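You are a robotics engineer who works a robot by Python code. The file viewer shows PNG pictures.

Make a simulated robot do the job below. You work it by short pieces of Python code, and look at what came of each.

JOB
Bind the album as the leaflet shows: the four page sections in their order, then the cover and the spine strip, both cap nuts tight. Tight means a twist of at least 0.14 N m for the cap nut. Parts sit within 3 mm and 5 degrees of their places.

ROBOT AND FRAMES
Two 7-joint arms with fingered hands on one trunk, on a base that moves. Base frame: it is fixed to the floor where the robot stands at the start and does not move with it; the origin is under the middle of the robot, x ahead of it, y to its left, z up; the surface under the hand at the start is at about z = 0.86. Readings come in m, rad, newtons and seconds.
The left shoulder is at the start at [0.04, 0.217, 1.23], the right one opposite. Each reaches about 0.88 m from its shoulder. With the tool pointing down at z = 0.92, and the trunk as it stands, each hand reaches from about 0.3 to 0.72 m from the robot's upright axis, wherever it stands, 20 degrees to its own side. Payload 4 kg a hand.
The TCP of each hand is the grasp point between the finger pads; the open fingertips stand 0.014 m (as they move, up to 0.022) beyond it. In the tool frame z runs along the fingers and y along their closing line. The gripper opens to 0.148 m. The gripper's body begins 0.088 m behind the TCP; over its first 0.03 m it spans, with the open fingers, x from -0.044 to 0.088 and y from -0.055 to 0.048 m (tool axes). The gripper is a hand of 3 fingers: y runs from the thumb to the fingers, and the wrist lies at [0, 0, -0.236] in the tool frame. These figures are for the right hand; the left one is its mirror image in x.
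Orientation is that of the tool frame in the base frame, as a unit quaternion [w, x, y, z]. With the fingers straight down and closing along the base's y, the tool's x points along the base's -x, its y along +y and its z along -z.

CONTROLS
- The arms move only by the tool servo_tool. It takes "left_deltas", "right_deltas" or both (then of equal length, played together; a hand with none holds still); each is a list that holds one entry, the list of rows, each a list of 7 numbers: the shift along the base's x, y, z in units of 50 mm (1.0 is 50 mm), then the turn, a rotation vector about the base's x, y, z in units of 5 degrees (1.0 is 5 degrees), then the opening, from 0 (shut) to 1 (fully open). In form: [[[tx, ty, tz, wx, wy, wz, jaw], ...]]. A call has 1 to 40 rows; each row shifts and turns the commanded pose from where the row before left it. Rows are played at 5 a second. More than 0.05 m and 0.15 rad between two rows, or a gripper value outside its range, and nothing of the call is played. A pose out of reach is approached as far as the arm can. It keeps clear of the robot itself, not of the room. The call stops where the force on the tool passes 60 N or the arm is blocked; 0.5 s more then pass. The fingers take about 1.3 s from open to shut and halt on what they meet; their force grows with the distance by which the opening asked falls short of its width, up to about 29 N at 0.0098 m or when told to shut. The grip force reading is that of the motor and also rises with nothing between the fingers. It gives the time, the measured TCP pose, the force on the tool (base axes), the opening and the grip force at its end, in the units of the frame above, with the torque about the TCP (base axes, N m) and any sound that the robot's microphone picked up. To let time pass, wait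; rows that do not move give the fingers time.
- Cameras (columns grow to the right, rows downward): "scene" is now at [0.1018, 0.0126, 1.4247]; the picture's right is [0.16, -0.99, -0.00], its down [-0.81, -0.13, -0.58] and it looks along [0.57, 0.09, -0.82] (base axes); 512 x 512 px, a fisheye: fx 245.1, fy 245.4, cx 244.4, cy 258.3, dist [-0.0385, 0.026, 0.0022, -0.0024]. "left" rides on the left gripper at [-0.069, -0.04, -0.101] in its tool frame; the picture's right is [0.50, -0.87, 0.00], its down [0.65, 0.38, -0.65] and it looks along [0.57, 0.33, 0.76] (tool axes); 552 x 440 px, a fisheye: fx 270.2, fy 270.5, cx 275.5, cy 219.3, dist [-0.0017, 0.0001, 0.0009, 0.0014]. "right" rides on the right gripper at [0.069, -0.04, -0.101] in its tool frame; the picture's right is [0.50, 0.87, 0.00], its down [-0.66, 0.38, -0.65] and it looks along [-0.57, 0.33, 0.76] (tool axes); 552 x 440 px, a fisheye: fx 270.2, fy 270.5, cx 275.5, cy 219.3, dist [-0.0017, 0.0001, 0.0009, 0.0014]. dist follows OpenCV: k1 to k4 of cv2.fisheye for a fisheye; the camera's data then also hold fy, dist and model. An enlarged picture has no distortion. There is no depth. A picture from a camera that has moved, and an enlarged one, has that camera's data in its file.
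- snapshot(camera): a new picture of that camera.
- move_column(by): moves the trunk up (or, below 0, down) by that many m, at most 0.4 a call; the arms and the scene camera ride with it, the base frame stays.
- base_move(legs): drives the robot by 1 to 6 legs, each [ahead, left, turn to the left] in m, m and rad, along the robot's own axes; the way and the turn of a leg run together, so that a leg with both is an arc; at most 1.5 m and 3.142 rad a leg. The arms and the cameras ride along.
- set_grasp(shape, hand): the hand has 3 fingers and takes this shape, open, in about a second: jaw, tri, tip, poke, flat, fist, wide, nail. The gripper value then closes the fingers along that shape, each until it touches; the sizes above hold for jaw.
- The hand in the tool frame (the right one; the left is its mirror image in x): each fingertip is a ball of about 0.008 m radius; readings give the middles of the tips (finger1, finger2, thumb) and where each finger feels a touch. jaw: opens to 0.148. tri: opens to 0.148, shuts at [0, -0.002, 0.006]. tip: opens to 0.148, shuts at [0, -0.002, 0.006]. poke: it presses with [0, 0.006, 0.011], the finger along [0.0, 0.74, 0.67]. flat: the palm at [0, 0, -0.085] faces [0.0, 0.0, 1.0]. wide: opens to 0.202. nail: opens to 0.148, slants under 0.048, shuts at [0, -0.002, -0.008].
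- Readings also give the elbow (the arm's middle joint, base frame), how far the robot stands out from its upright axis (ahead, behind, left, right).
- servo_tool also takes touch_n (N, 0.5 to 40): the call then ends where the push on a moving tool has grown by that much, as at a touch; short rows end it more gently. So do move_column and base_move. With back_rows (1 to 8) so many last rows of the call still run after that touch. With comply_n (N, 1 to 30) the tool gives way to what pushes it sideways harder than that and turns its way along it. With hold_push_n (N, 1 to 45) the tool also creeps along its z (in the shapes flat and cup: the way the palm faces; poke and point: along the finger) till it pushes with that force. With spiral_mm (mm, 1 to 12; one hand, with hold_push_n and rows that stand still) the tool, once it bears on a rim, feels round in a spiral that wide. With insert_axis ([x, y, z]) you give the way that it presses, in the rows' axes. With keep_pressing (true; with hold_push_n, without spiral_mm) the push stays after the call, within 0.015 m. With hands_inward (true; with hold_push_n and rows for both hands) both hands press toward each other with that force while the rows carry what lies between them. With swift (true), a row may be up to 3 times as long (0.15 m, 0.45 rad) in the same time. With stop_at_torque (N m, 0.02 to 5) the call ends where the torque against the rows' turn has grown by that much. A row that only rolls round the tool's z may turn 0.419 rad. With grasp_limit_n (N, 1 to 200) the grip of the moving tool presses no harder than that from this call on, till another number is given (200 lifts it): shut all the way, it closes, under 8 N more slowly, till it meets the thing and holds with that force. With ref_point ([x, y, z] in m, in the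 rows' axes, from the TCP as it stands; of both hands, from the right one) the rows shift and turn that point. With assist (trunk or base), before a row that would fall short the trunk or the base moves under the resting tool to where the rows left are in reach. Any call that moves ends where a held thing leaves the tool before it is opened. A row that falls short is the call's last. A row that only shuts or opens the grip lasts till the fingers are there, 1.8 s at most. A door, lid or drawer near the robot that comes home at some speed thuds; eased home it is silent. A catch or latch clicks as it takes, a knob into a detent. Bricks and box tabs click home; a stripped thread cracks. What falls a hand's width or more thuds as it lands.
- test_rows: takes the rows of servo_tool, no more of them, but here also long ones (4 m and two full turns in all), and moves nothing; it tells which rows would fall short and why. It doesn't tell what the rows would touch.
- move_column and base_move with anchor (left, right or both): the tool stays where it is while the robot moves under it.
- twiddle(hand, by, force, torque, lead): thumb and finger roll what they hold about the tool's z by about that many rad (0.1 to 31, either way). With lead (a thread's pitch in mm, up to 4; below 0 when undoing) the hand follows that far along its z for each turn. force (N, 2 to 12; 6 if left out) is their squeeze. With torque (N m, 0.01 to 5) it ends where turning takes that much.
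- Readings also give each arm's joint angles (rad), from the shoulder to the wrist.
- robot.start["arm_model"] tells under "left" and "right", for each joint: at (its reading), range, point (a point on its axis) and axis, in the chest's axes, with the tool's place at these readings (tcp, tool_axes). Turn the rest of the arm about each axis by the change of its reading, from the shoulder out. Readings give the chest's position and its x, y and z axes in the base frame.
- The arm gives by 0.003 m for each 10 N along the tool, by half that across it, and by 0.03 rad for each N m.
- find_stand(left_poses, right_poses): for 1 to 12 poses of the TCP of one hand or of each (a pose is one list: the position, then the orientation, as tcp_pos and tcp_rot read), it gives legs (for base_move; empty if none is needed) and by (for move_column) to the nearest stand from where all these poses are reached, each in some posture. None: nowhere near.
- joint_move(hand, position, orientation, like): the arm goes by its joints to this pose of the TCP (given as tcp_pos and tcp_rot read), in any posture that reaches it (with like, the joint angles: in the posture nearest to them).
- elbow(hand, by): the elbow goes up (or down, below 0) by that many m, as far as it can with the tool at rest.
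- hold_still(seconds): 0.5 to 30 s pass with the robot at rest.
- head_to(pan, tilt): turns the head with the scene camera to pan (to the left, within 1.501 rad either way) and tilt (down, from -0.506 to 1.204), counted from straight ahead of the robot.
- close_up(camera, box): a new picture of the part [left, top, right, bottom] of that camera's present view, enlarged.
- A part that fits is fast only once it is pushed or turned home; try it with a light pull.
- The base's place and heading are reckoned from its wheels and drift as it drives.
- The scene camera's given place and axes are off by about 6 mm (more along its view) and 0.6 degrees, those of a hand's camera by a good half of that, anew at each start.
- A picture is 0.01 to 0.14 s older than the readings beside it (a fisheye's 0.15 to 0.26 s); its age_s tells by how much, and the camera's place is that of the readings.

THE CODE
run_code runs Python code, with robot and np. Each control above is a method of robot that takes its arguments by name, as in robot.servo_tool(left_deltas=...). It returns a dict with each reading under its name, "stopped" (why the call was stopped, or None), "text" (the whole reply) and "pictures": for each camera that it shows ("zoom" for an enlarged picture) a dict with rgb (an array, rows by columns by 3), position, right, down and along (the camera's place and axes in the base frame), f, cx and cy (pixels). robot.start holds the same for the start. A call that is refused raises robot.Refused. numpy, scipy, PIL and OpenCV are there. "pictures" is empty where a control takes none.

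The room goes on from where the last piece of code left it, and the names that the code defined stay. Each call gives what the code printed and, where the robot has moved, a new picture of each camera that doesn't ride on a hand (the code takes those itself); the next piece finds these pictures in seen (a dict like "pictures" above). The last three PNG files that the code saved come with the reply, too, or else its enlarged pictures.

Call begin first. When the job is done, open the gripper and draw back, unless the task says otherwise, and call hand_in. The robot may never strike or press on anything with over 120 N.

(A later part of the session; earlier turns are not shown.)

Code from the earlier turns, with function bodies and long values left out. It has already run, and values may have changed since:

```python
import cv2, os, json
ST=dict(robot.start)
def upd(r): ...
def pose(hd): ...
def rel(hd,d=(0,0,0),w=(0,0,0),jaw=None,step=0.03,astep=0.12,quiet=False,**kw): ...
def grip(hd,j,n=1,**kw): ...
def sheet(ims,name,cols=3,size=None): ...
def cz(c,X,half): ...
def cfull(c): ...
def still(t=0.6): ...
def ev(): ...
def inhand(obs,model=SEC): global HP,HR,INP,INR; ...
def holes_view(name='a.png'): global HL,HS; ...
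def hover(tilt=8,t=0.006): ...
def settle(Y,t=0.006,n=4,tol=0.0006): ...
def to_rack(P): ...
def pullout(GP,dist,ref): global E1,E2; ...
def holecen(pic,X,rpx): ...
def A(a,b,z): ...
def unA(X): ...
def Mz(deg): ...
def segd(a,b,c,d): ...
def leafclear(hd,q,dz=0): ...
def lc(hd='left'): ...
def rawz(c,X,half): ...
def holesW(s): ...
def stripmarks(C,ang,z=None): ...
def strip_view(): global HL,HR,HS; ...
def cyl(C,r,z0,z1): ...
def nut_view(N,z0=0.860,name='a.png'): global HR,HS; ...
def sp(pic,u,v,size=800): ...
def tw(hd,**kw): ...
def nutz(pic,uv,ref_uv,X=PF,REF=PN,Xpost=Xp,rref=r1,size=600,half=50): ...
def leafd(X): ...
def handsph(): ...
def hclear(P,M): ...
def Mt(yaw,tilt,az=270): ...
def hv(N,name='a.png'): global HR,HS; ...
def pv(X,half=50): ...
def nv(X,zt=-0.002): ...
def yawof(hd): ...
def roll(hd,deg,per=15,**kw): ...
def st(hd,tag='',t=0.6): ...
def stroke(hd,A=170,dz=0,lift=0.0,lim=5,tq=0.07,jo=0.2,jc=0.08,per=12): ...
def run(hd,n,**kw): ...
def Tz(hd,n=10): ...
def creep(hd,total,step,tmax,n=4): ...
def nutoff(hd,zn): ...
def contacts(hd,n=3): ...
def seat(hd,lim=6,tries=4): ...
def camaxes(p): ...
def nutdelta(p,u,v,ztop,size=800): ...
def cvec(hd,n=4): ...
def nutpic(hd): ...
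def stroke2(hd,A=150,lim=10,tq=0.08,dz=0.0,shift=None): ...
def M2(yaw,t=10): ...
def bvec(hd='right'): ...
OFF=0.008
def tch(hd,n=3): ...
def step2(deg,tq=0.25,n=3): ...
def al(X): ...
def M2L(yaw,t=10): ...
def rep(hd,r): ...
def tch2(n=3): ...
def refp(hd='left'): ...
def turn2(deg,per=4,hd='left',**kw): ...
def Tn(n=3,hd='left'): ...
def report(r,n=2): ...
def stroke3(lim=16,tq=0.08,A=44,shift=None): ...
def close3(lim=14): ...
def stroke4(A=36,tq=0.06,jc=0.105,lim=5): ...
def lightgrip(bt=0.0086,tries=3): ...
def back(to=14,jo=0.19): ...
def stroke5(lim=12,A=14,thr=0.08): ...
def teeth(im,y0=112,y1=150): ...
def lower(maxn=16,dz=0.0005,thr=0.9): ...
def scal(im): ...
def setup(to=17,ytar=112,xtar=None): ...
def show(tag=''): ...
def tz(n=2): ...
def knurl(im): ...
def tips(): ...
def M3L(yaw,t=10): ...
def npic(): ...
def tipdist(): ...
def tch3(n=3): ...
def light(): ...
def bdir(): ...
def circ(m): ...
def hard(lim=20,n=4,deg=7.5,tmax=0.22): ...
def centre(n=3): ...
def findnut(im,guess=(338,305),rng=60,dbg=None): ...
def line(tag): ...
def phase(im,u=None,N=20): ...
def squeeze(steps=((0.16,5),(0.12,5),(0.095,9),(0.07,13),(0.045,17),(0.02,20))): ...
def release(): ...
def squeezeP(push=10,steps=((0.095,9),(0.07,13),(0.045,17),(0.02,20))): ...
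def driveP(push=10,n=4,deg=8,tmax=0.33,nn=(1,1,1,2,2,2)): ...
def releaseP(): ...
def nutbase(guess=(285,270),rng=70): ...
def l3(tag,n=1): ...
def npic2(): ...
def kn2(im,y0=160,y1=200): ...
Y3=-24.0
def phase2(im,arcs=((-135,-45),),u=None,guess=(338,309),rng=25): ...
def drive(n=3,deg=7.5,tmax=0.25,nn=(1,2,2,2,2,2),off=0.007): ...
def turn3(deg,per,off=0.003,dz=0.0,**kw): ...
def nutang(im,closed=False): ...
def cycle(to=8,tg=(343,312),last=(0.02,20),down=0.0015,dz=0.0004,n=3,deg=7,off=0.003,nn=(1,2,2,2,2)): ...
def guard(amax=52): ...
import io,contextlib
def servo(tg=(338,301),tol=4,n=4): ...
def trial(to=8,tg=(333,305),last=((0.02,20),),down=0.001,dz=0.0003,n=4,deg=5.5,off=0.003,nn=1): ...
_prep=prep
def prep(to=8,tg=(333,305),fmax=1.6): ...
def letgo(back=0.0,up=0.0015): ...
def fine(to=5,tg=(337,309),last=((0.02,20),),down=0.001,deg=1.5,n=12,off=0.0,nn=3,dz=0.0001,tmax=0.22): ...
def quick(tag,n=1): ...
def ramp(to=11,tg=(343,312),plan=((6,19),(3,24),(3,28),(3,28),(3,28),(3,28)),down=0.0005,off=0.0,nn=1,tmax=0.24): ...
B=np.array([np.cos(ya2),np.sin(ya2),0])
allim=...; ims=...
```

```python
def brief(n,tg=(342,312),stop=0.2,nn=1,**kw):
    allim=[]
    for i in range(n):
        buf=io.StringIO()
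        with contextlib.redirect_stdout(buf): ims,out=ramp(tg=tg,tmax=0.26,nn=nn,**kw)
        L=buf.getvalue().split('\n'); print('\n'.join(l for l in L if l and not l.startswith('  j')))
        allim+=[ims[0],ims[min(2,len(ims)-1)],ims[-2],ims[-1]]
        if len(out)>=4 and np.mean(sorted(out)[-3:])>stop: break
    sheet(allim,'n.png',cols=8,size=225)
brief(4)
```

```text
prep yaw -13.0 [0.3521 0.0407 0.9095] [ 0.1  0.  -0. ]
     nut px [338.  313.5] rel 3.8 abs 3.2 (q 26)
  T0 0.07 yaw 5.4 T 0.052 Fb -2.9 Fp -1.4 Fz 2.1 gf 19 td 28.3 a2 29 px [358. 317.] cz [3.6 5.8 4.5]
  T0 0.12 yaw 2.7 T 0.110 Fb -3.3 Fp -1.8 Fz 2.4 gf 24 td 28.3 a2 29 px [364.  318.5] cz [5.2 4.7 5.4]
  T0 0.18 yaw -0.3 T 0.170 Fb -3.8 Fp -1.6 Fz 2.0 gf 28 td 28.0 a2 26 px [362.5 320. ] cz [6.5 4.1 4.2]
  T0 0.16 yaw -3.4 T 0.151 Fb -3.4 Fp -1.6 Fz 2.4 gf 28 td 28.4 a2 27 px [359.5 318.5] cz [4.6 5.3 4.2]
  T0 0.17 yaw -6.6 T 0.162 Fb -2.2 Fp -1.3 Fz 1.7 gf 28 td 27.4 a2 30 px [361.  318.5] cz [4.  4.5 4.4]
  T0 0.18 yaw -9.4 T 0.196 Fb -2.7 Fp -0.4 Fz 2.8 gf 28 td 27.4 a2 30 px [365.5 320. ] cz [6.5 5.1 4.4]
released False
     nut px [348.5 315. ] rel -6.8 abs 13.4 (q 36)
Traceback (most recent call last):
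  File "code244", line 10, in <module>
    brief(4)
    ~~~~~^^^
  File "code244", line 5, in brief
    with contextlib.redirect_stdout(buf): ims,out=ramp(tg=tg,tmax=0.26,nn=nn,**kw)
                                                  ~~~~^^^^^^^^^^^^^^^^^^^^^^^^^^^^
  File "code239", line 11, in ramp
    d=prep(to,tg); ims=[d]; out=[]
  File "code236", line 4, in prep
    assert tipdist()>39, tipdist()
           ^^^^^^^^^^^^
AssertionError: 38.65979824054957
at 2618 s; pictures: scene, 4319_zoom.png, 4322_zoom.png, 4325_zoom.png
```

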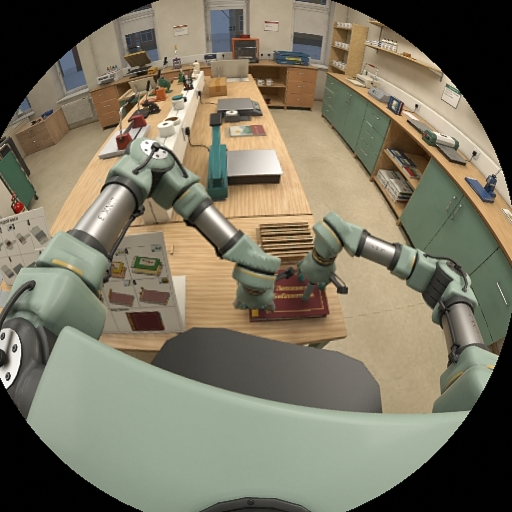

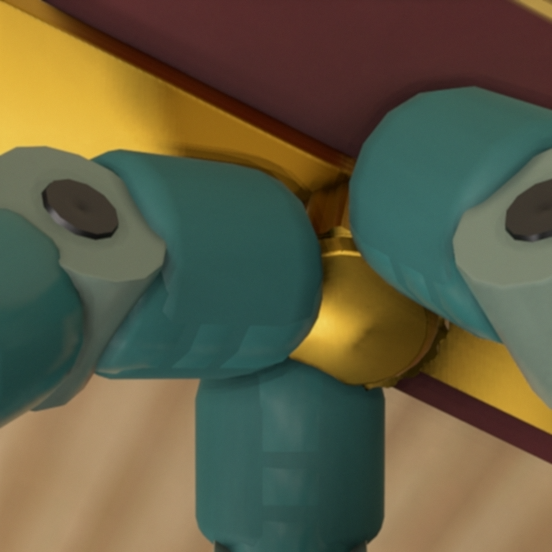

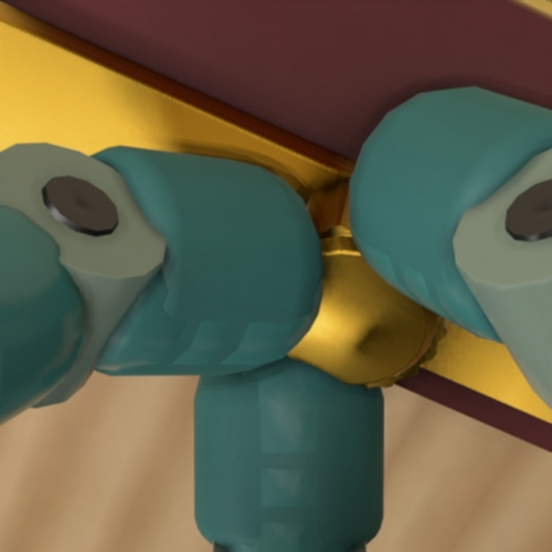

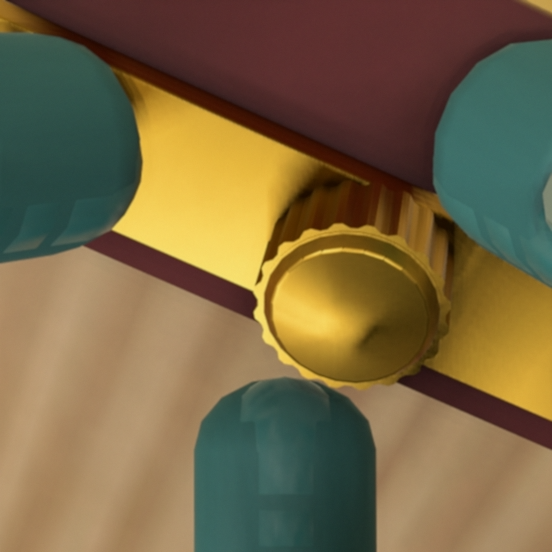

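```python
def prep(to=8,tg=(333,305),fmax=1.6):
    grip('left',0.24,n=1,quiet=True,grasp_limit_n=8); grip('left',0.21,n=1,quiet=True); still(0.5)
    assert tipdist()>36.5, tipdist()
    return _prep(to,tg,fmax)
brief(3)
```

```text
prep yaw -13.6 [0.3519 0.0408 0.9105] [0.1 0.  0.7]
     nut px [342.5 316.5] rel -4.5 abs 10.9 (q 26)
  T0 0.00 yaw 4.7 T 0.027 Fb 0.9 Fp -0.4 Fz 2.5 gf 19 td 28.6 a2 26 px [350.5 311. ] cz [7.1 5.3 4.9]
  T0 0.11 yaw 1.7 T 0.084 Fb -1.9 Fp -1.0 Fz 3.4 gf 24 td 29.0 a2 45 px [359.5 314. ] cz [7.5 6.4 4.7]
  T0 0.12 yaw -1.0 T 0.116 Fb -2.5 Fp -0.6 Fz 2.7 gf 28 td 27.7 a2 41 px [364. 314.] cz [8.1 6.7 4.8]
  T0 0.14 yaw -3.9 T 0.134 Fb -2.6 Fp -0.9 Fz 5.2 gf 28 td 27.7 a2 41 px [368.5 314. ] cz [8.1 7.  5.1]
  T0 0.14 yaw -7.4 T 0.048 Fb -4.6 Fp -4.1 Fz 8.1 gf 0 td 18.2 a2 76 px [350.5 335. ] cz [nan nan nan]
released True
     nut px [363.5 306. ] rel -4.6 abs 13.0 (q 20)
prep yaw -13.1 [0.3532 0.0416 0.9089] [0.3 0.1 1.7]
     nut px [345.5 312. ] rel -5.5 abs 12.4 (q 21)
  T0 0.01 yaw 5.2 T -0.005 Fb -2.8 Fp -0.6 Fz 3.0 gf 19 td 28.7 a2 39 px [361.  315.5] cz [8.  3.6 5. ]
  T0 0.03 yaw 2.2 T 0.024 Fb -2.6 Fp -0.9 Fz 2.9 gf 24 td 28.5 a2 38 px [364. 314.] cz [8.2 4.1 5.8]
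  T0 0.10 yaw -0.7 T 0.083 Fb -3.8 Fp -1.0 Fz 2.5 gf 28 td 28.3 a2 38 px [367.  312.5] cz [6.1 3.8 5.1]
  T0 0.17 yaw -3.7 T 0.174 Fb -2.3 Fp -0.9 Fz 1.8 gf 28 td 27.1 a2 29 px [365.5 314. ] cz [6.8 4.1 4.9]
  T0 0.18 yaw -6.8 T 0.204 Fb -2.4 Fp -0.9 Fz 2.7 gf 28 td 27.1 a2 29 px [364.  315.5] cz [7.  4.2 5.3]
  T0 0.16 yaw -9.6 T 0.184 Fb -3.1 Fp -1.0 Fz 1.8 gf 28 td 27.1 a2 29 px [367.  318.5] cz [6.2 3.3 4.4]
released False
     nut px [335. 309.] rel -3.5 abs 9.7 (q 35)
prep yaw -13.1 [0.3519 0.041  0.9088] [ 0.  -0.3  0.8]
     nut px [342.5 313.5] rel 0.9 abs 6.0 (q 23)
  T0 0.06 yaw 5.0 T 0.057 Fb 0.8 Fp -0.3 Fz 2.2 gf 19 td 28.6 a2 25 px [352.  306.5] cz [7.9 3.1 4.8]
  T0 0.12 yaw 2.2 T 0.097 Fb 0.7 Fp -0.2 Fz 2.9 gf 25 td 28.6 a2 25 px [353.5 305. ] cz [7.2 3.9 4.9]
  T0 0.04 yaw -1.0 T -0.000 Fb -3.0 Fp -5.8 Fz 8.7 gf 7 td 18.1 a2 103 px [362.5 335. ] cz [nan 6.9 6.9]
released True
     nut px [354.5 319.5] rel 6.3 abs 8.5 (q 17)
at 2709 s; pictures: scene, n.png
```

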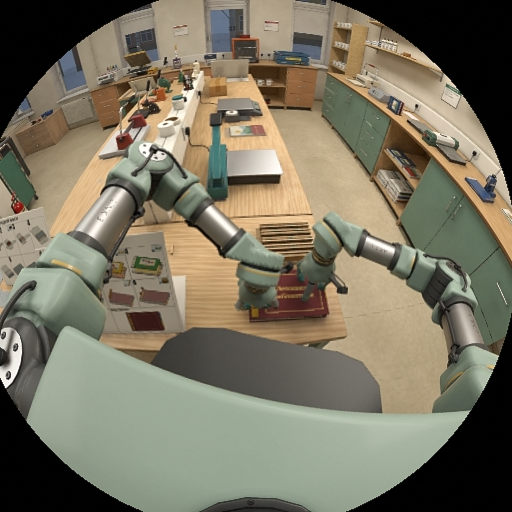

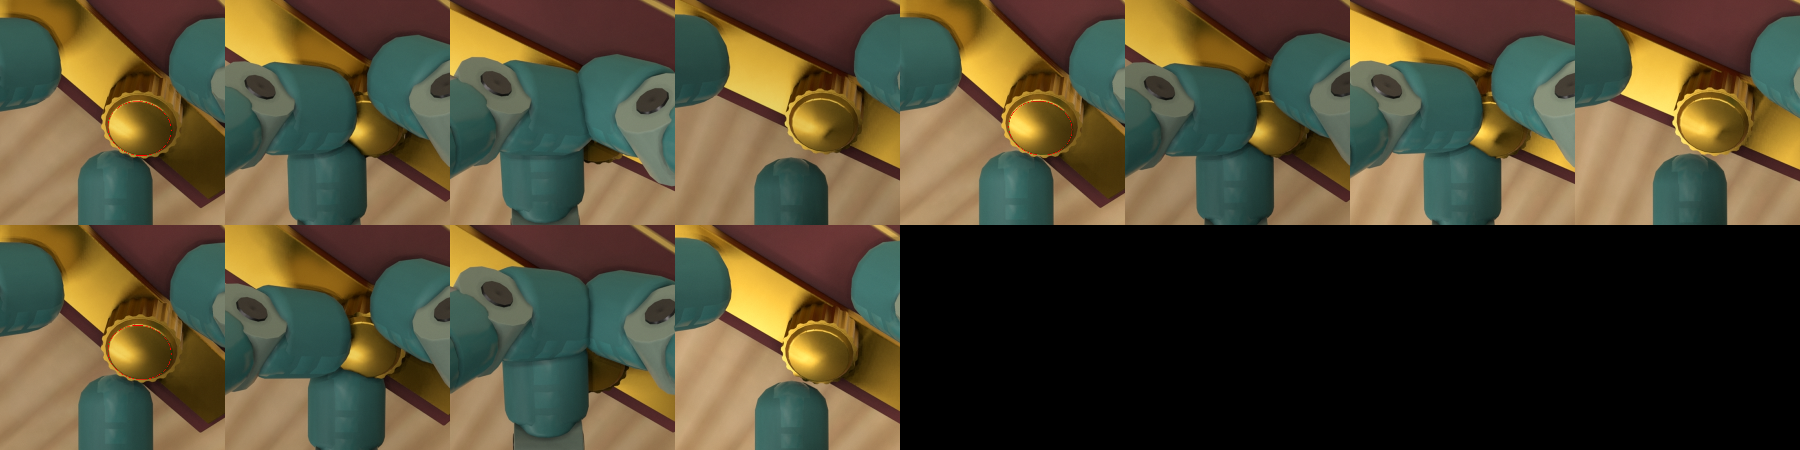

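```python
brief(2,tg=(338,311),stop=0.195)
```

```text
prep yaw -12.8 [0.3515 0.0399 0.9091] [ 0.3 -0.1 -0.1]
     nut px [330.5 313.5] rel 0.5 abs 6.8 (q 27)
released True
     nut px [333.5 291. ] rel -1.0 abs 8.2 (q 26)
prep yaw -13.3 [0.3506 0.0396 0.9086] [0.3 0.5 2.4]
     nut px [333.5 309. ] rel -2.2 abs 8.8 (q 22)
released True
     nut px [339.5 292.5] rel -1.9 abs 8.6 (q 24)
at 2781 s; pictures: scene, n.png
```

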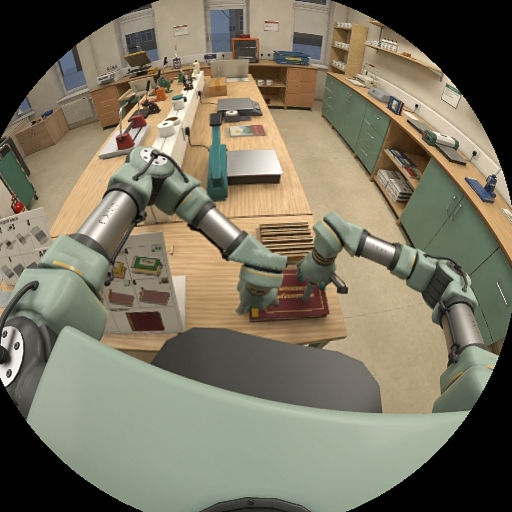

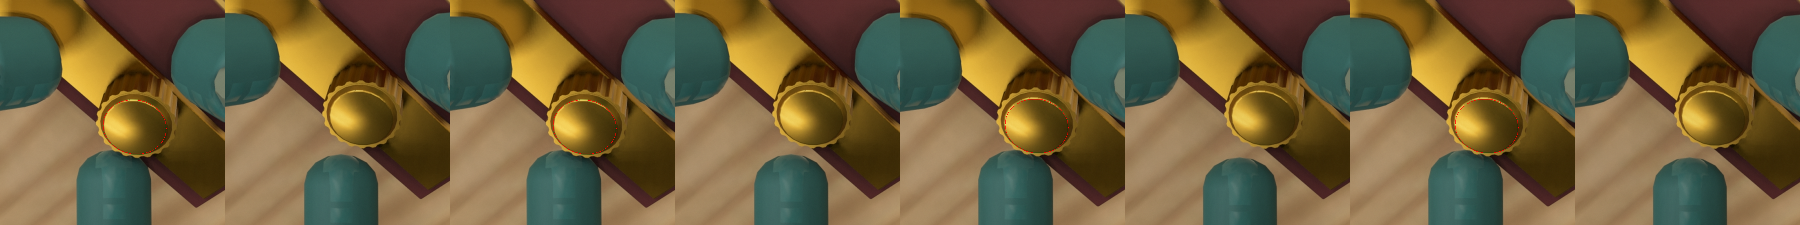

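```python
brief(2,tg=(342,312),stop=0.19,to=9)
```

```text
prep yaw -14.7 [0.3517 0.0408 0.9099] [-0.6 -0.4  2. ]
     nut px [339.5 309. ] rel -1.2 abs 6.5 (q 21)
  T0 0.07 yaw 3.1 T 0.040 Fb 1.0 Fp 0.4 Fz 4.4 gf 19 td 28.2 a2 25 px [353.5 306.5] cz [6.  4.3 5.3]
  T0 0.12 yaw 0.3 T -0.011 Fb 1.5 Fp 0.2 Fz 8.8 gf 24 td 7.2 a2 -2 px [353.5 308. ] cz [nan nan 2.7]
released True
     nut px [357.5 264. ] rel -8.5 abs 4.5 (q 22)
prep yaw -15.0 [0.3517 0.0394 0.9087] [0.4 0.7 0.2]
     nut px [339.5 310.5] rel 1.8 abs 3.2 (q 23)
  T0 0.03 yaw 3.2 T 0.050 Fb 0.9 Fp 0.3 Fz 3.5 gf 18 td 28.5 a2 25 px [347.5 299. ] cz [7.6 5.5 5.5]
  T0 0.12 yaw 0.4 T 0.106 Fb 0.4 Fp -0.4 Fz 4.0 gf 24 td 27.4 a2 24 px [358. 302.] cz [7.6 4.6 5.4]
  T0 0.15 yaw -2.5 T 0.214 Fb 0.7 Fp -0.8 Fz 5.0 gf 28 td 27.4 a2 24 px [355. 302.] cz [8.5 4.4 4.3]
  T0 0.22 yaw -5.6 T 0.237 Fb 0.9 Fp -0.2 Fz 2.1 gf 28 td 27.1 a2 25 px [356.5 302. ] cz [8.8 4.5 5.1]
  T0 0.19 yaw -8.6 T 0.174 Fb 1.1 Fp -0.8 Fz 2.6 gf 28 td 28.1 a2 30 px [337.  303.5] cz [8.3 4.9 4.8]
  T0 0.17 yaw -11.8 T 0.182 Fb 0.9 Fp -1.3 Fz 4.1 gf 28 td 27.7 a2 25 px [337. 305.] cz [8.1 4.8 3.6]
released False
     nut px [332.  307.5] rel 5.0 abs 19.0 (q 29)
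at 2851 s; pictures: scene, n.png
```

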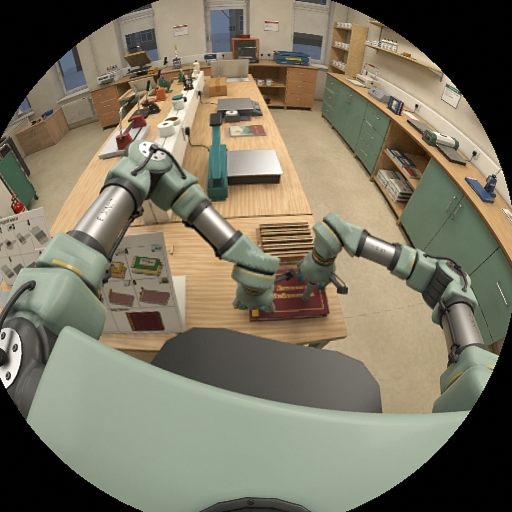

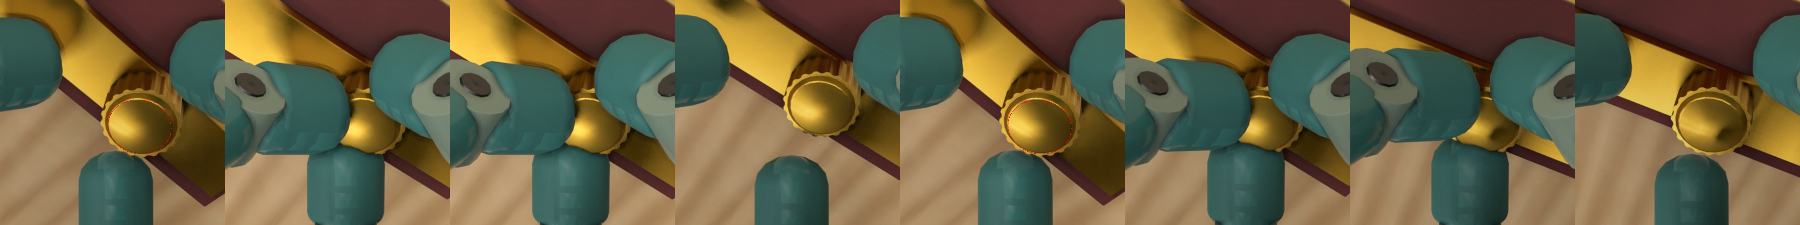

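```python
def hop(dist):
    grip('left',0.21,n=1,quiet=True); rel('left',(0,0,0.025),step=0.008,quiet=True); turn2(Y3+9-yawof('left'),per=6)
    rel('left',dist*B,step=0.01,quiet=True,touch_n=4); lc()
    rel('left',(0,0,0.918-pose('left')[0][2]),step=0.005,touch_n=3,quiet=True); servo((343,255),tol=7,n=4)
    rel('left',(0,0,0.912-pose('left')[0][2]),step=0.003,touch_n=3,quiet=True); st('left')
hop(0.08)
brief(2,tg=(343,312),stop=0.3,to=10)
```

```text
clear upper/fore/hand [0.184, 0.148, 0.209] elbow [0.4161, 0.2762, 1.3101] [1.543, 0.353, -2.105, 1.876, -2.335, 1.365, -0.346]
 p [0.4303 0.0469 0.9115] yaw -14.8 F [0.4, 0.12, -0.12] Tz 0.01 w 0.0305 gf 0.2 touch None j7 -0.335 
prep yaw -14.3 [0.433  0.0463 0.9092] [-0.3 -0.3  0.8]
     nut px [348.5 313.5] rel -1.8 abs 7.5 (q 15)
  T0 0.06 yaw 4.3 T 0.018 Fb -0.4 Fp -2.0 Fz 2.8 gf 19 td 28.0 a2 29 px [350.5 318.5] cz [4.3 4.6 4.8]
  T0 0.06 yaw 0.9 T 0.114 Fb 0.9 Fp -0.8 Fz 3.0 gf 24 td 26.9 a2 26 px [362.5 314. ] cz [6.7 3.9 5. ]
  T0 0.08 yaw -1.9 T 0.038 Fb 0.4 Fp 1.9 Fz 17.8 gf 0 td 9.3 a2 -3 px [356.5 326. ] cz [nan 4.5 7. ]
released True
     nut px [344.  265.5] rel 9.8 abs 4.4 (q 11)
prep yaw -14.3 [0.4317 0.0466 0.9097] [ 0.1 -0.4 -0.1]
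     nut px [338. 309.] rel 2.4 abs 3.3 (q 23)
  T0 0.00 yaw 3.8 T 0.032 Fb 0.4 Fp -1.3 Fz 2.1 gf 19 td 27.7 a2 27 px [355. 302.] cz [5.4 4.9 5.5]
  T0 0.08 yaw 1.0 T 0.054 Fb 0.6 Fp -0.9 Fz 1.1 gf 24 td 27.0 a2 27 px [358. 302.] cz [5.5 4.1 5.2]
  T0 0.12 yaw -2.2 T 0.013 Fb 0.2 Fp 1.0 Fz 12.5 gf 0 td 7.4 a2 -15 px [362.5 329. ] cz [nan nan nan]
released True
     nut px [341.  265.5] rel 8.2 abs 5.6 (q 26)
at 2941 s; pictures: scene, n.png
```

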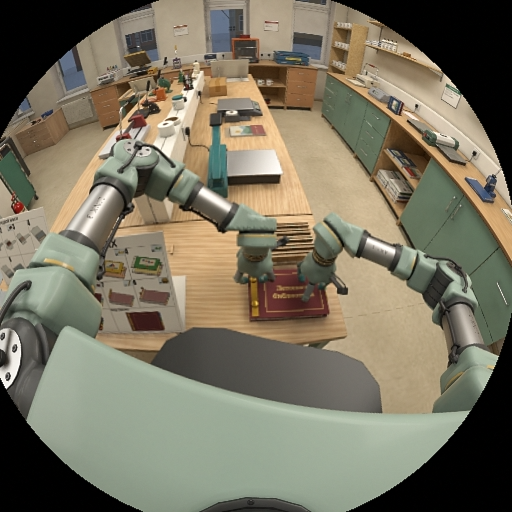

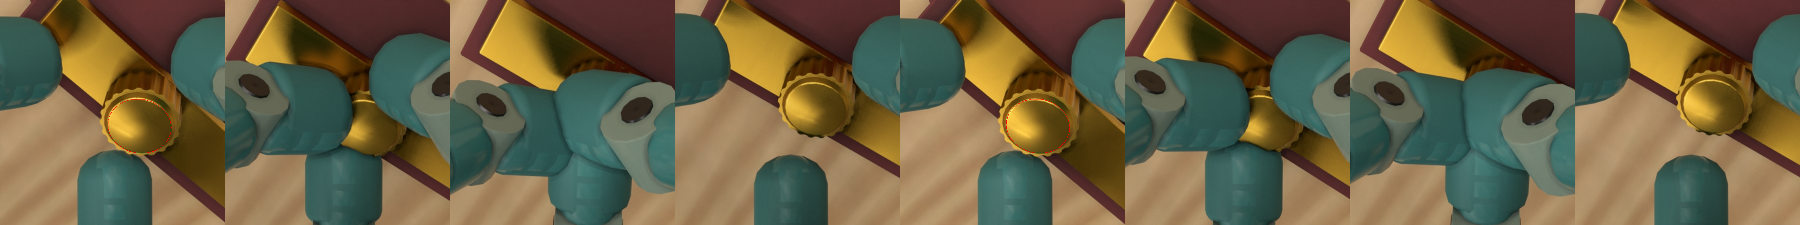

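```python
Y3=-25.7
PL=((6,19),(3,22),(3,25),(3,26),(3,26),(3,26))
brief(3,tg=(343,313),stop=0.3,to=11,plan=PL,down=0.001)
```

```text
prep yaw -14.7 [0.4327 0.0459 0.9092] [0.5 0.3 1.9]
     nut px [341.  313.5] rel 1.8 abs 3.5 (q 19)
  T0 0.00 yaw 4.8 T 0.064 Fb 0.6 Fp -0.8 Fz 3.4 gf 19 td 29.5 a2 29 px [359.5 308. ] cz [5.2 4.8 5.5]
  T0 0.04 yaw 2.1 T 0.068 Fb 0.6 Fp -0.1 Fz 4.3 gf 22 td 29.0 a2 27 px [358. 308.] cz [7.4 3.9 5.4]
  T0 0.12 yaw -1.0 T 0.085 Fb 1.0 Fp -0.8 Fz 4.3 gf 25 td 29.0 a2 27 px [356.5 309.5] cz [6.8 4.2 5.1]
  T0 0.17 yaw -3.7 T 0.167 Fb 1.0 Fp -0.3 Fz 4.4 gf 26 td 29.0 a2 27 px [356.5 306.5] cz [6.8 3.6 4.6]
  T0 0.16 yaw -6.7 T 0.159 Fb 2.2 Fp 0.2 Fz 4.6 gf 26 td 27.6 a2 27 px [355.  303.5] cz [7.3 3.8 4.2]
  T0 0.16 yaw -9.8 T 0.148 Fb 2.0 Fp 0.0 Fz 4.6 gf 26 td 27.6 a2 27 px [349. 305.] cz [7.2 4.2 4.5]
released False
     nut px [332.  298.5] rel 9.2 abs 15.3 (q 21)
prep yaw -15.1 [0.4348 0.0451 0.9092] [0.1 0.3 0.5]
     nut px [341.  313.5] rel -8.1 abs 13.0 (q 23)
  T0 0.09 yaw 4.9 T 0.033 Fb -2.0 Fp -1.1 Fz 2.0 gf 20 td 28.1 a2 30 px [349.  321.5] cz [7.5 3.2 4.8]
  T0 0.11 yaw 1.9 T 0.032 Fb -2.7 Fp -1.3 Fz 3.9 gf 22 td 21.5 a2 23 px [359.5 318.5] cz [5.6 9.1 8.6]
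left t=3005.2 p [0.4347 0.0434 0.9165] F [-0.1, -0.6, 3.7] w 0.0001 gf 21.8  STOP:stopped in row 1 (left hand): the held thing left the tool; the commanded pose is now the measured one
released True
     nut px [354.5 319.5] rel 8.8 abs 7.3 (q 18)
prep yaw -14.9 [0.4319 0.0481 0.9096] [-0.2 -0.3  0.1]
     nut px [341.  310.5] rel -1.3 abs 6.5 (q 21)
  T0 0.01 yaw 5.1 T 0.033 Fb -0.1 Fp -1.0 Fz 3.4 gf 19 td 28.0 a2 33 px [356.5 320. ] cz [3.4 3.6 4.3]
  T0 0.06 yaw 2.2 T 0.061 Fb -1.6 Fp -1.5 Fz 3.0 gf 22 td 28.3 a2 31 px [356.5 315.5] cz [2.8 4.1 4.2]
  T0 0.05 yaw -0.9 T 0.038 Fb -0.8 Fp -4.1 Fz 18.1 gf 20 td 7.5 a2 20 px [310. 293.] cz [nan nan nan]
released True
     nut px [350.  286.5] rel 7.1 abs 6.4 (q 12)
at 3056 s; pictures: scene, n.png
```

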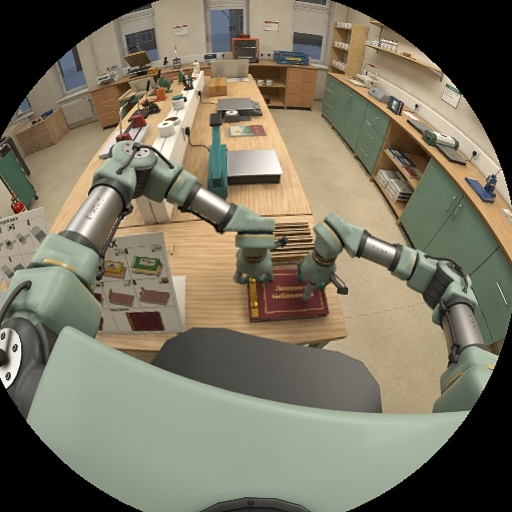

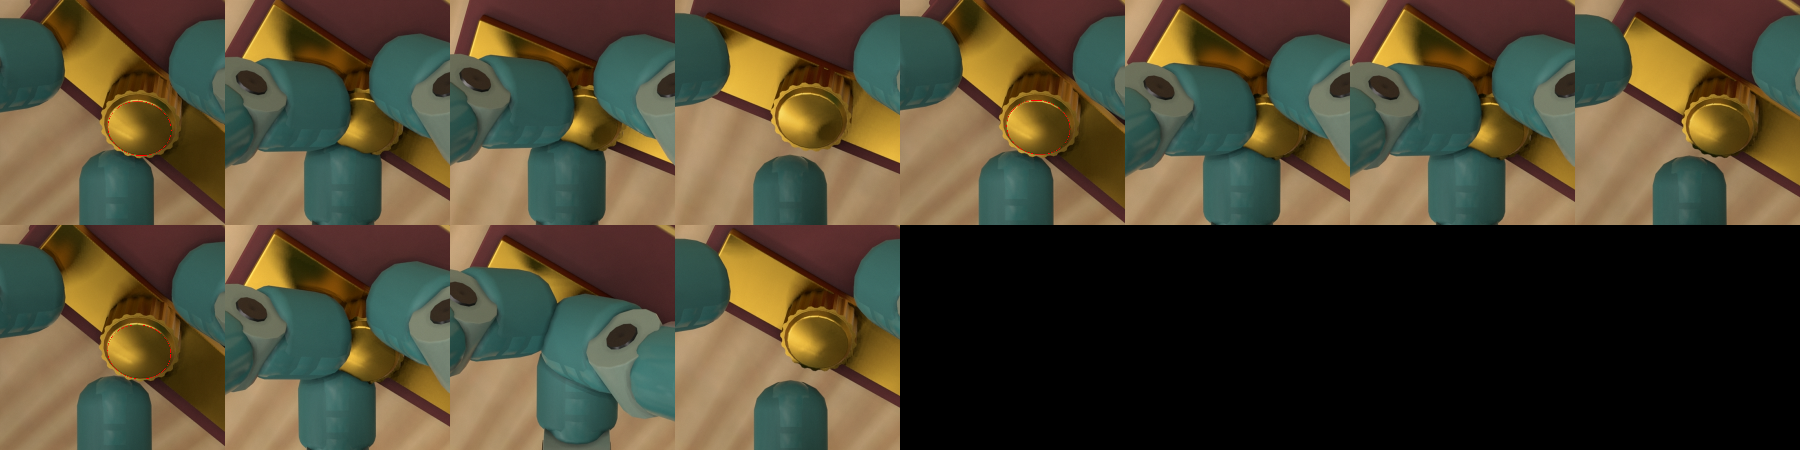

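```python
PL=((6,19),(3,23),(3,26),(3,27),(3,27),(3,27))
brief(2,tg=(341,311),stop=0.19,to=12,plan=PL,down=0.0005)
```

```text
prep yaw -13.8 [0.4297 0.0494 0.909 ] [0.5 0.1 1.8]
     nut px [342.5 307.5] rel 0.2 abs 6.0 (q 20)
  T0 0.15 yaw 6.1 T 0.158 Fb 1.4 Fp -0.1 Fz 4.3 gf 19 td 28.2 a2 30 px [341.5 296. ] cz [6.7 5.1 5.2]
  T0 0.20 yaw 3.5 T 0.166 Fb 2.3 Fp -0.5 Fz 5.3 gf 23 td 27.3 a2 25 px [341.5 293. ] cz [6.5 4.2 4.6]
  T0 0.03 yaw -0.2 T 0.022 Fb -0.7 Fp -1.4 Fz 9.5 gf 19 td 8.7 a2 144 px [325. 335.] cz [nan nan nan]
left t=3092.2 p [0.4326 0.05   0.9186] F [0.4, 3.5, 8.7] w 0.0027 gf 0.1 [None, None, [0.0036, -0.0009, 0.0105]] STOP:stopped in row 1 (left hand): the held thing left the tool; the commanded pose is now the measured one
released True
     nut px [366.5 264. ] rel 7.8 abs 6.7 (q 0)
prep yaw -13.8 [0.433  0.0483 0.9102] [ 0.  -0.1  0.4]
     nut px [342.5 309. ] rel 9.8 abs 16.4 (q 17)
  T0 0.05 yaw 5.7 T 0.047 Fb 0.5 Fp -0.4 Fz 3.0 gf 19 td 28.9 a2 30 px [358.  309.5] cz [7.4 4.7 5.7]
  T0 0.07 yaw 3.3 T 0.104 Fb 0.6 Fp -0.9 Fz 2.1 gf 23 td 27.1 a2 26 px [361.  309.5] cz [7.2 4.8 5.3]
  T0 0.15 yaw 0.2 T 0.163 Fb 0.8 Fp -1.1 Fz 2.6 gf 26 td 28.0 a2 24 px [359.5 309.5] cz [6.9 5.1 5.3]
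  T0 0.17 yaw -2.6 T 0.174 Fb 0.2 Fp -0.8 Fz 2.6 gf 27 td 28.0 a2 24 px [356.5 308. ] cz [6.5 5.4 5.8]
left t=3137.3 p [0.4368 0.0442 0.9132] F [3.2, -1.4, 5.6] w 0.0116 gf 21.1 [None, [0.0018, 0.0032, 0.0081], None] STOP:stopped in row 1 (left hand): the held thing left the tool; the commanded pose is now the measured one
  T0 -0.02 yaw -6.1 T -0.038 Fb -2.1 Fp -3.2 Fz 4.7 gf 14 td 11.0 a2 103 px [355.  297.5] cz [nan nan 5.1]
released True
     nut px [356. 324.] rel -6.9 abs 15.1 (q 10)
at 3141 s; pictures: scene, n.png
```

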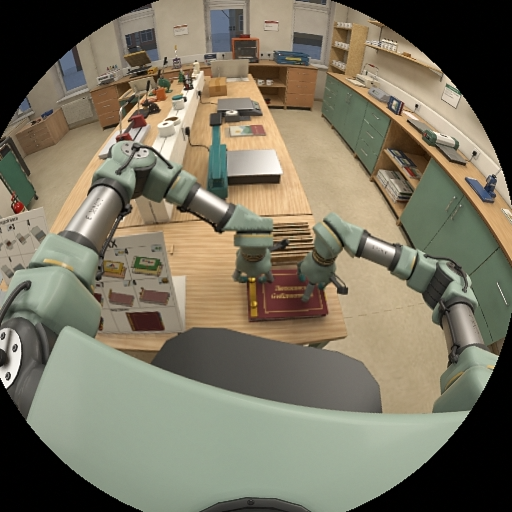

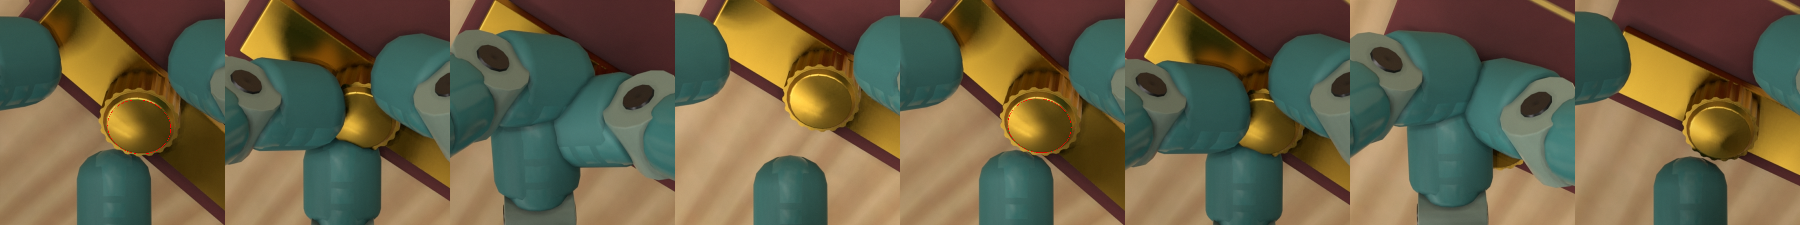

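```python
brief(2,tg=(341,312),stop=0.185,to=11.5,plan=PL,down=0.0005)
```

```text
prep yaw -14.2 [0.4381 0.0528 0.9092] [-0.8  0.3  1.4]
     nut px [296. 303.] rel 8.6 abs 17.2 (q 19)
released True
     nut px [339.5 352.5] rel -5.2 abs 11.0 (q 7)
prep yaw -14.2 [0.4521 0.0505 0.9131] [ 0.2  0.2 -0. ]
     nut px [344. 315.] rel 0.2 abs 5.6 (q 6)
released True
     nut px [344. 318.] rel -9.5 abs 15.4 (q 8)
at 3215 s; pictures: scene, n.png
```

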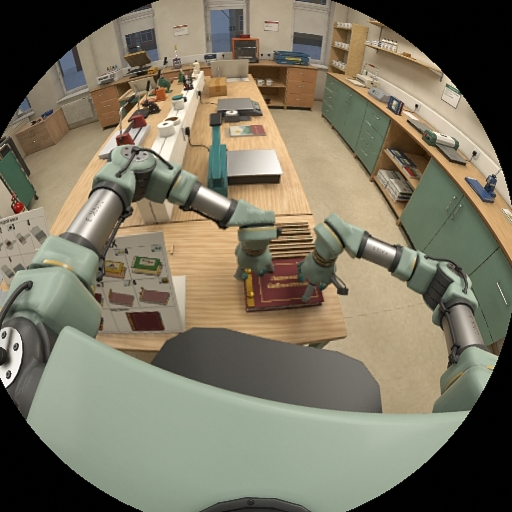

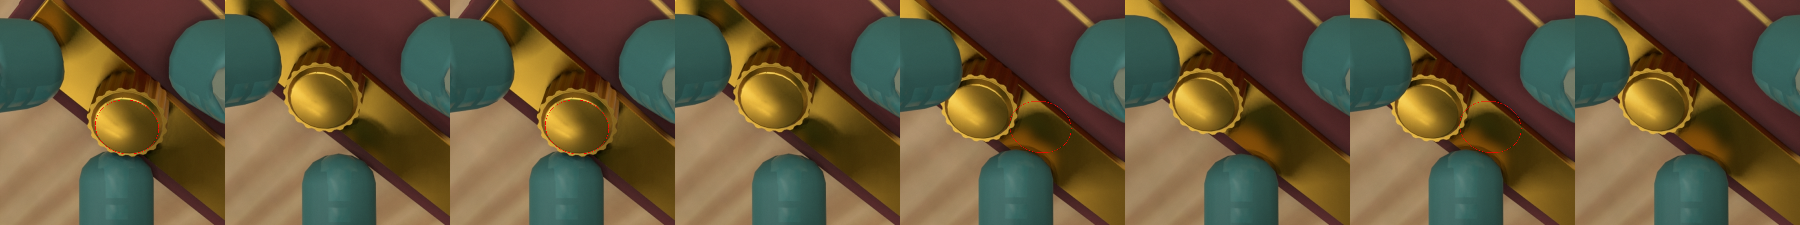

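```python
st('left'); st('right'); print(ST.get('right_still pressing with'))
rel('left',(0,0,0.03),step=0.006,quiet=True); st('left')
a=robot.snapshot(camera='left')['pictures']['left']; b=robot.snapshot(camera='right')['pictures']['right']
z=robot.close_up(camera='scene',box=[225,205,355,335])['pictures']['zoom']
sheet([a,b,z],'n.png',cols=3,size=600)
```

```text
p [0.4499 0.0515 0.9153] yaw -14.2 F [0.21, -0.14, -0.22] Tz 0.0 w 0.0343 gf 0.1 touch None j7 -0.393 
 p [ 0.4032 -0.1229  0.9049] yaw 4.7 F [-1.34, -0.48, 27.93] Tz 0.03 w 0.0536 gf 0.0 touch None j7 2.004 
28
 p [0.4492 0.0497 0.9468] yaw -14.2 F [-0.09, 0.4, -0.04] Tz 0.0 w 0.0343 gf 0.1 touch None j7 -0.407
at 3222 s; pictures: scene, n.png
```

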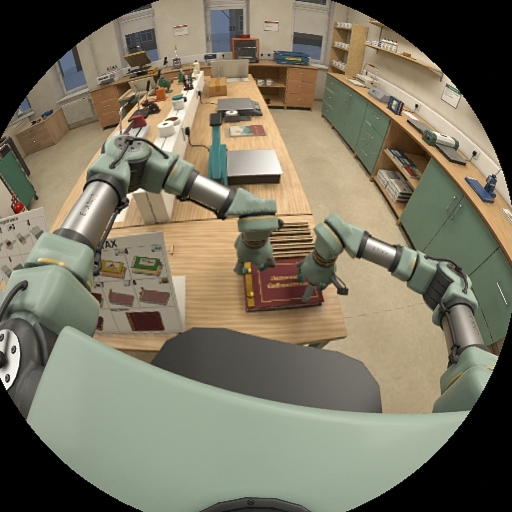

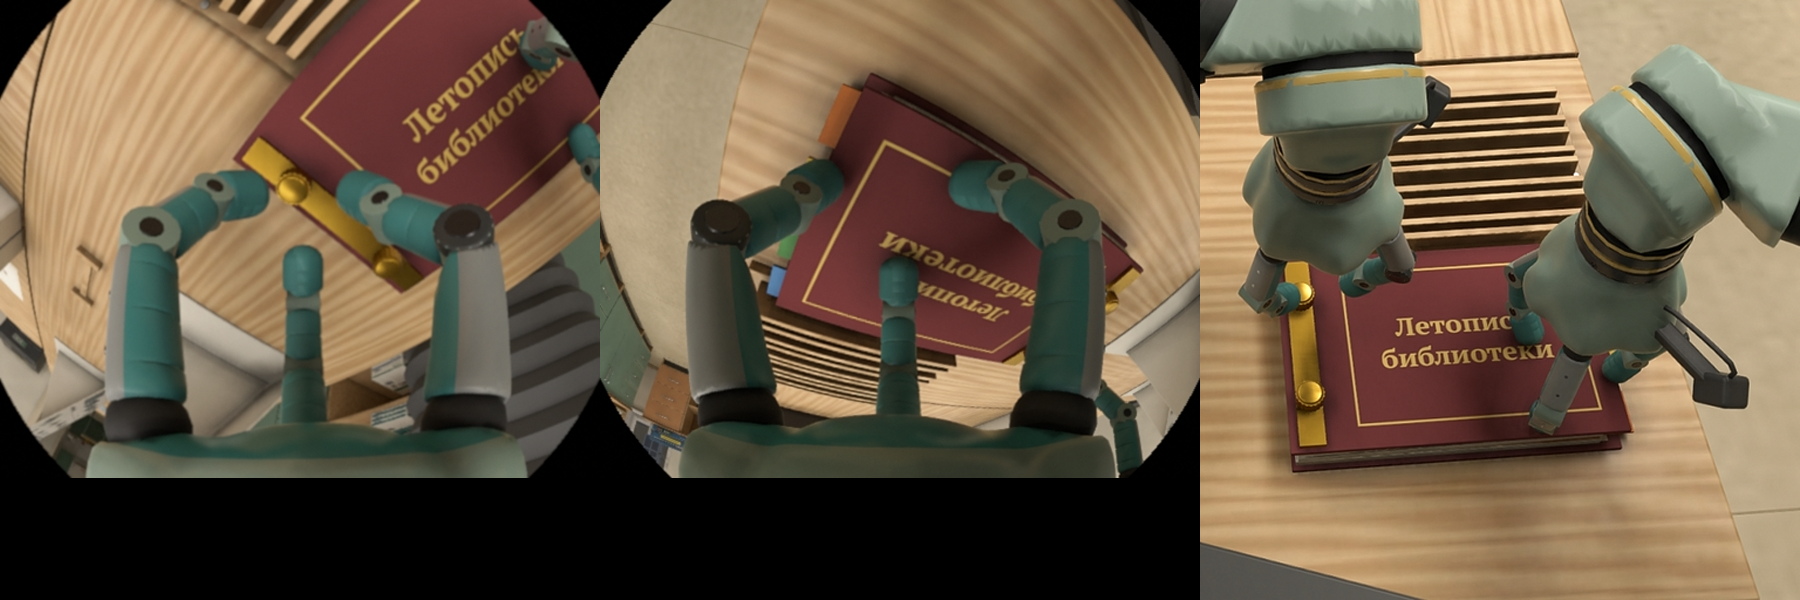

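```python
print(np.array(ST['right_fingertips'])*1e3)
rel('right',(0,0,0.012),step=0.003,quiet=True); st('right'); rel('right',(0,0,0.05),step=0.01,quiet=True); st('right'); print(np.array(ST['right_fingertips'])*1e3)
a=robot.snapshot(camera='left')['pictures']['left']; b=robot.snapshot(camera='right')['pictures']['right']
z=robot.close_up(camera='scene',box=[225,205,355,335])['pictures']['zoom']
sheet([a,b,z],'n.png',cols=3,size=600)
```

```text
[[ 28.1  16.6   5. ]
 [-29.2  16.6   5. ]
 [ -0.5 -35.    6.9]]
 p [ 0.4024 -0.1252  0.9064] yaw 4.6 F [0.03, -0.38, 6.77] Tz 0.01 w 0.0524 gf 0.0 touch None j7 2.009 
 p [ 0.4017 -0.1247  0.953 ] yaw 4.6 F [-0.21, -0.26, 0.29] Tz -0.01 w 0.0512 gf 0.1 touch None j7 2.018 
[[ 28.5  17.3   5.9]
 [-28.6  16.3   5.8]
 [  0.5 -31.8   5.8]]
at 3229 s; pictures: scene, n.png
```

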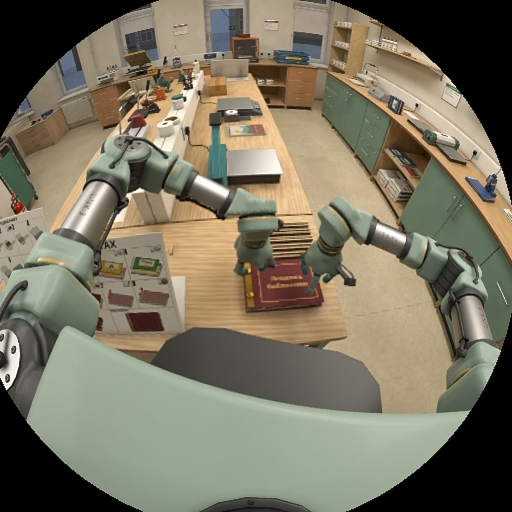

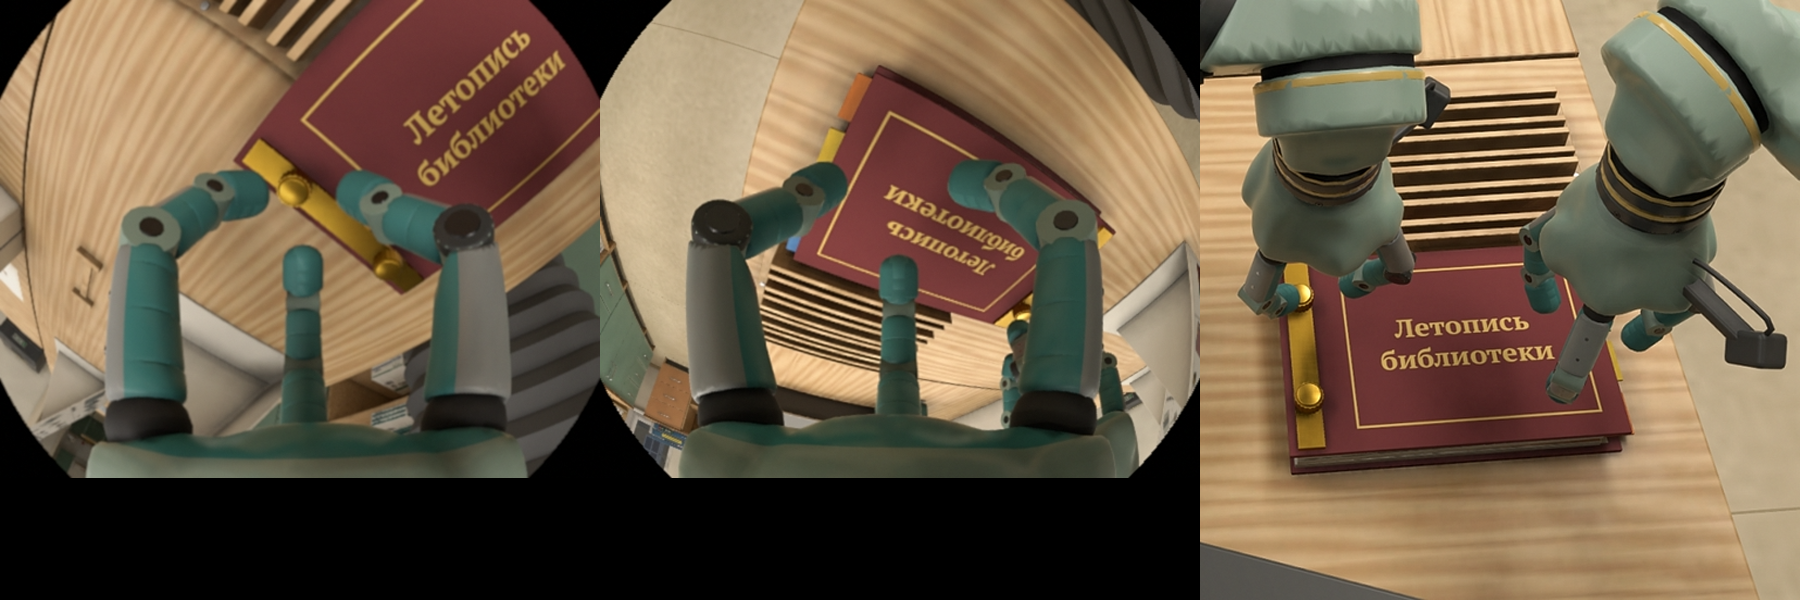

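```python
def shot(): return robot.close_up(camera='left',box=[190,100,410,320])['pictures']['zoom']['rgb']
a=shot(); upd(robot.hold_still(seconds=15)); b=shot()
g=lambda i: cv2.cvtColor(i,cv2.COLOR_RGB2GRAY).astype(np.float32)
print(cv2.phaseCorrelate(g(a)[40:260,40:330],g(b)[40:260,40:330]))
df=np.clip(np.abs(a.astype(int)-b.astype(int))*4,0,255).astype(np.uint8)
sheet([a,b,df],'n.png',cols=3)
```

```text
((-0.008368574348594393, 0.6308800593272537), 0.9980833826135705)
at 3244 s; pictures: scene, n.png
```

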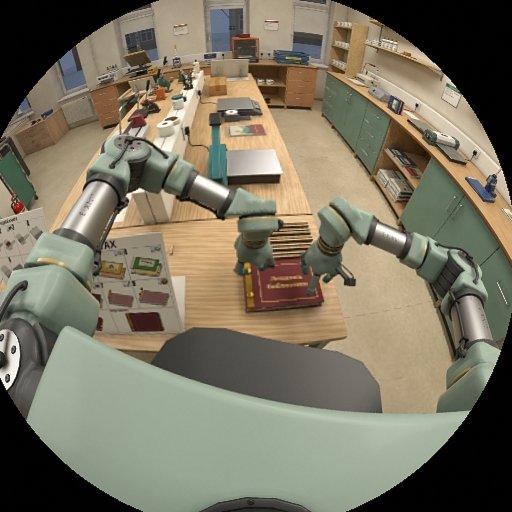

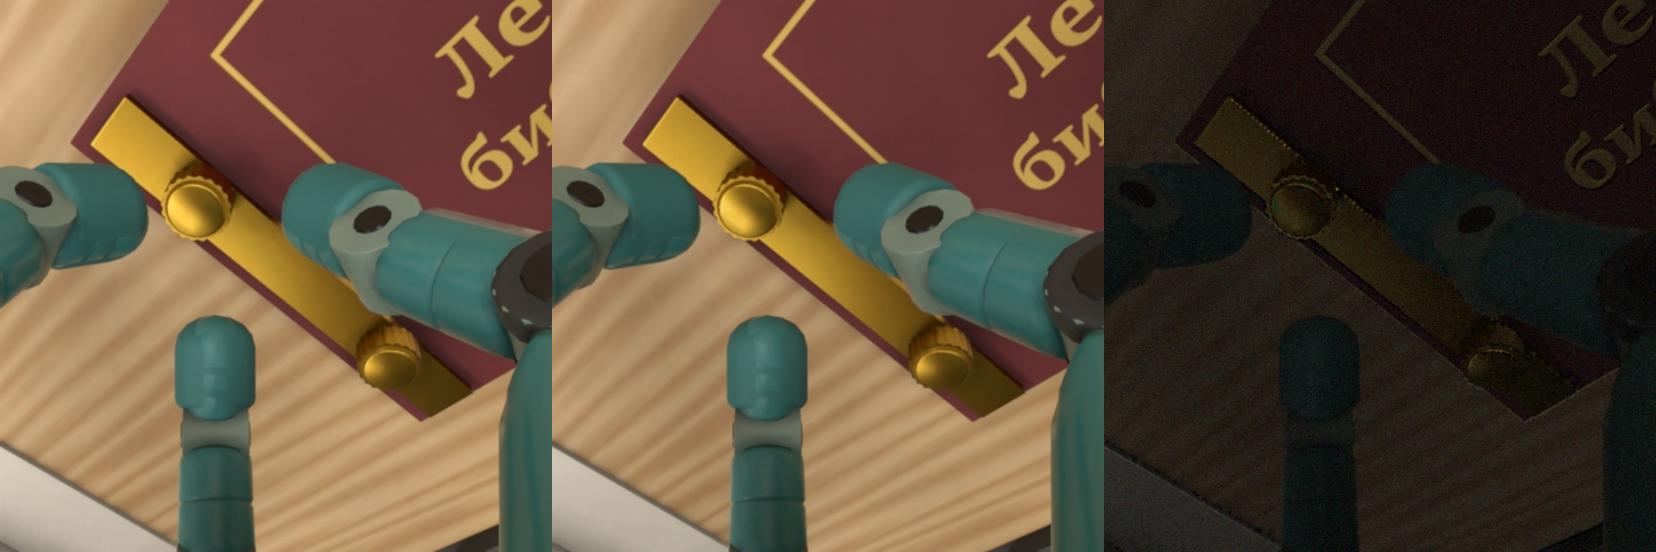

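```python
prev=b
for k in range(2):
    upd(robot.hold_still(seconds=20)); c=shot()
    print(cv2.phaseCorrelate(g(prev)[40:160,60:330],g(c)[40:160,60:330]),'wood',cv2.phaseCorrelate(g(prev)[430:540,280:490],g(c)[430:540,280:490])); prev=c
def posts():
    p=cfull('left') if False else None
print(OFF)
z=cz('left',np.array([0.42,0.055,0.9]),0.09) if False else None
```

```text
((-0.03471161742041318, -0.012307495962396331), 1.0588668950398763) wood ((-0.003574139557571243, -0.006236837739685086), 0.9980336343064721)
((0.009591475587939158, 0.012937091552210234), 1.050590556933556) wood ((-0.022216905044629698, -0.01003916183898923), 0.9855452959920153)
0.008
at 3284 s; pictures: scene, 5505_zoom.png, 5507_zoom.png
```

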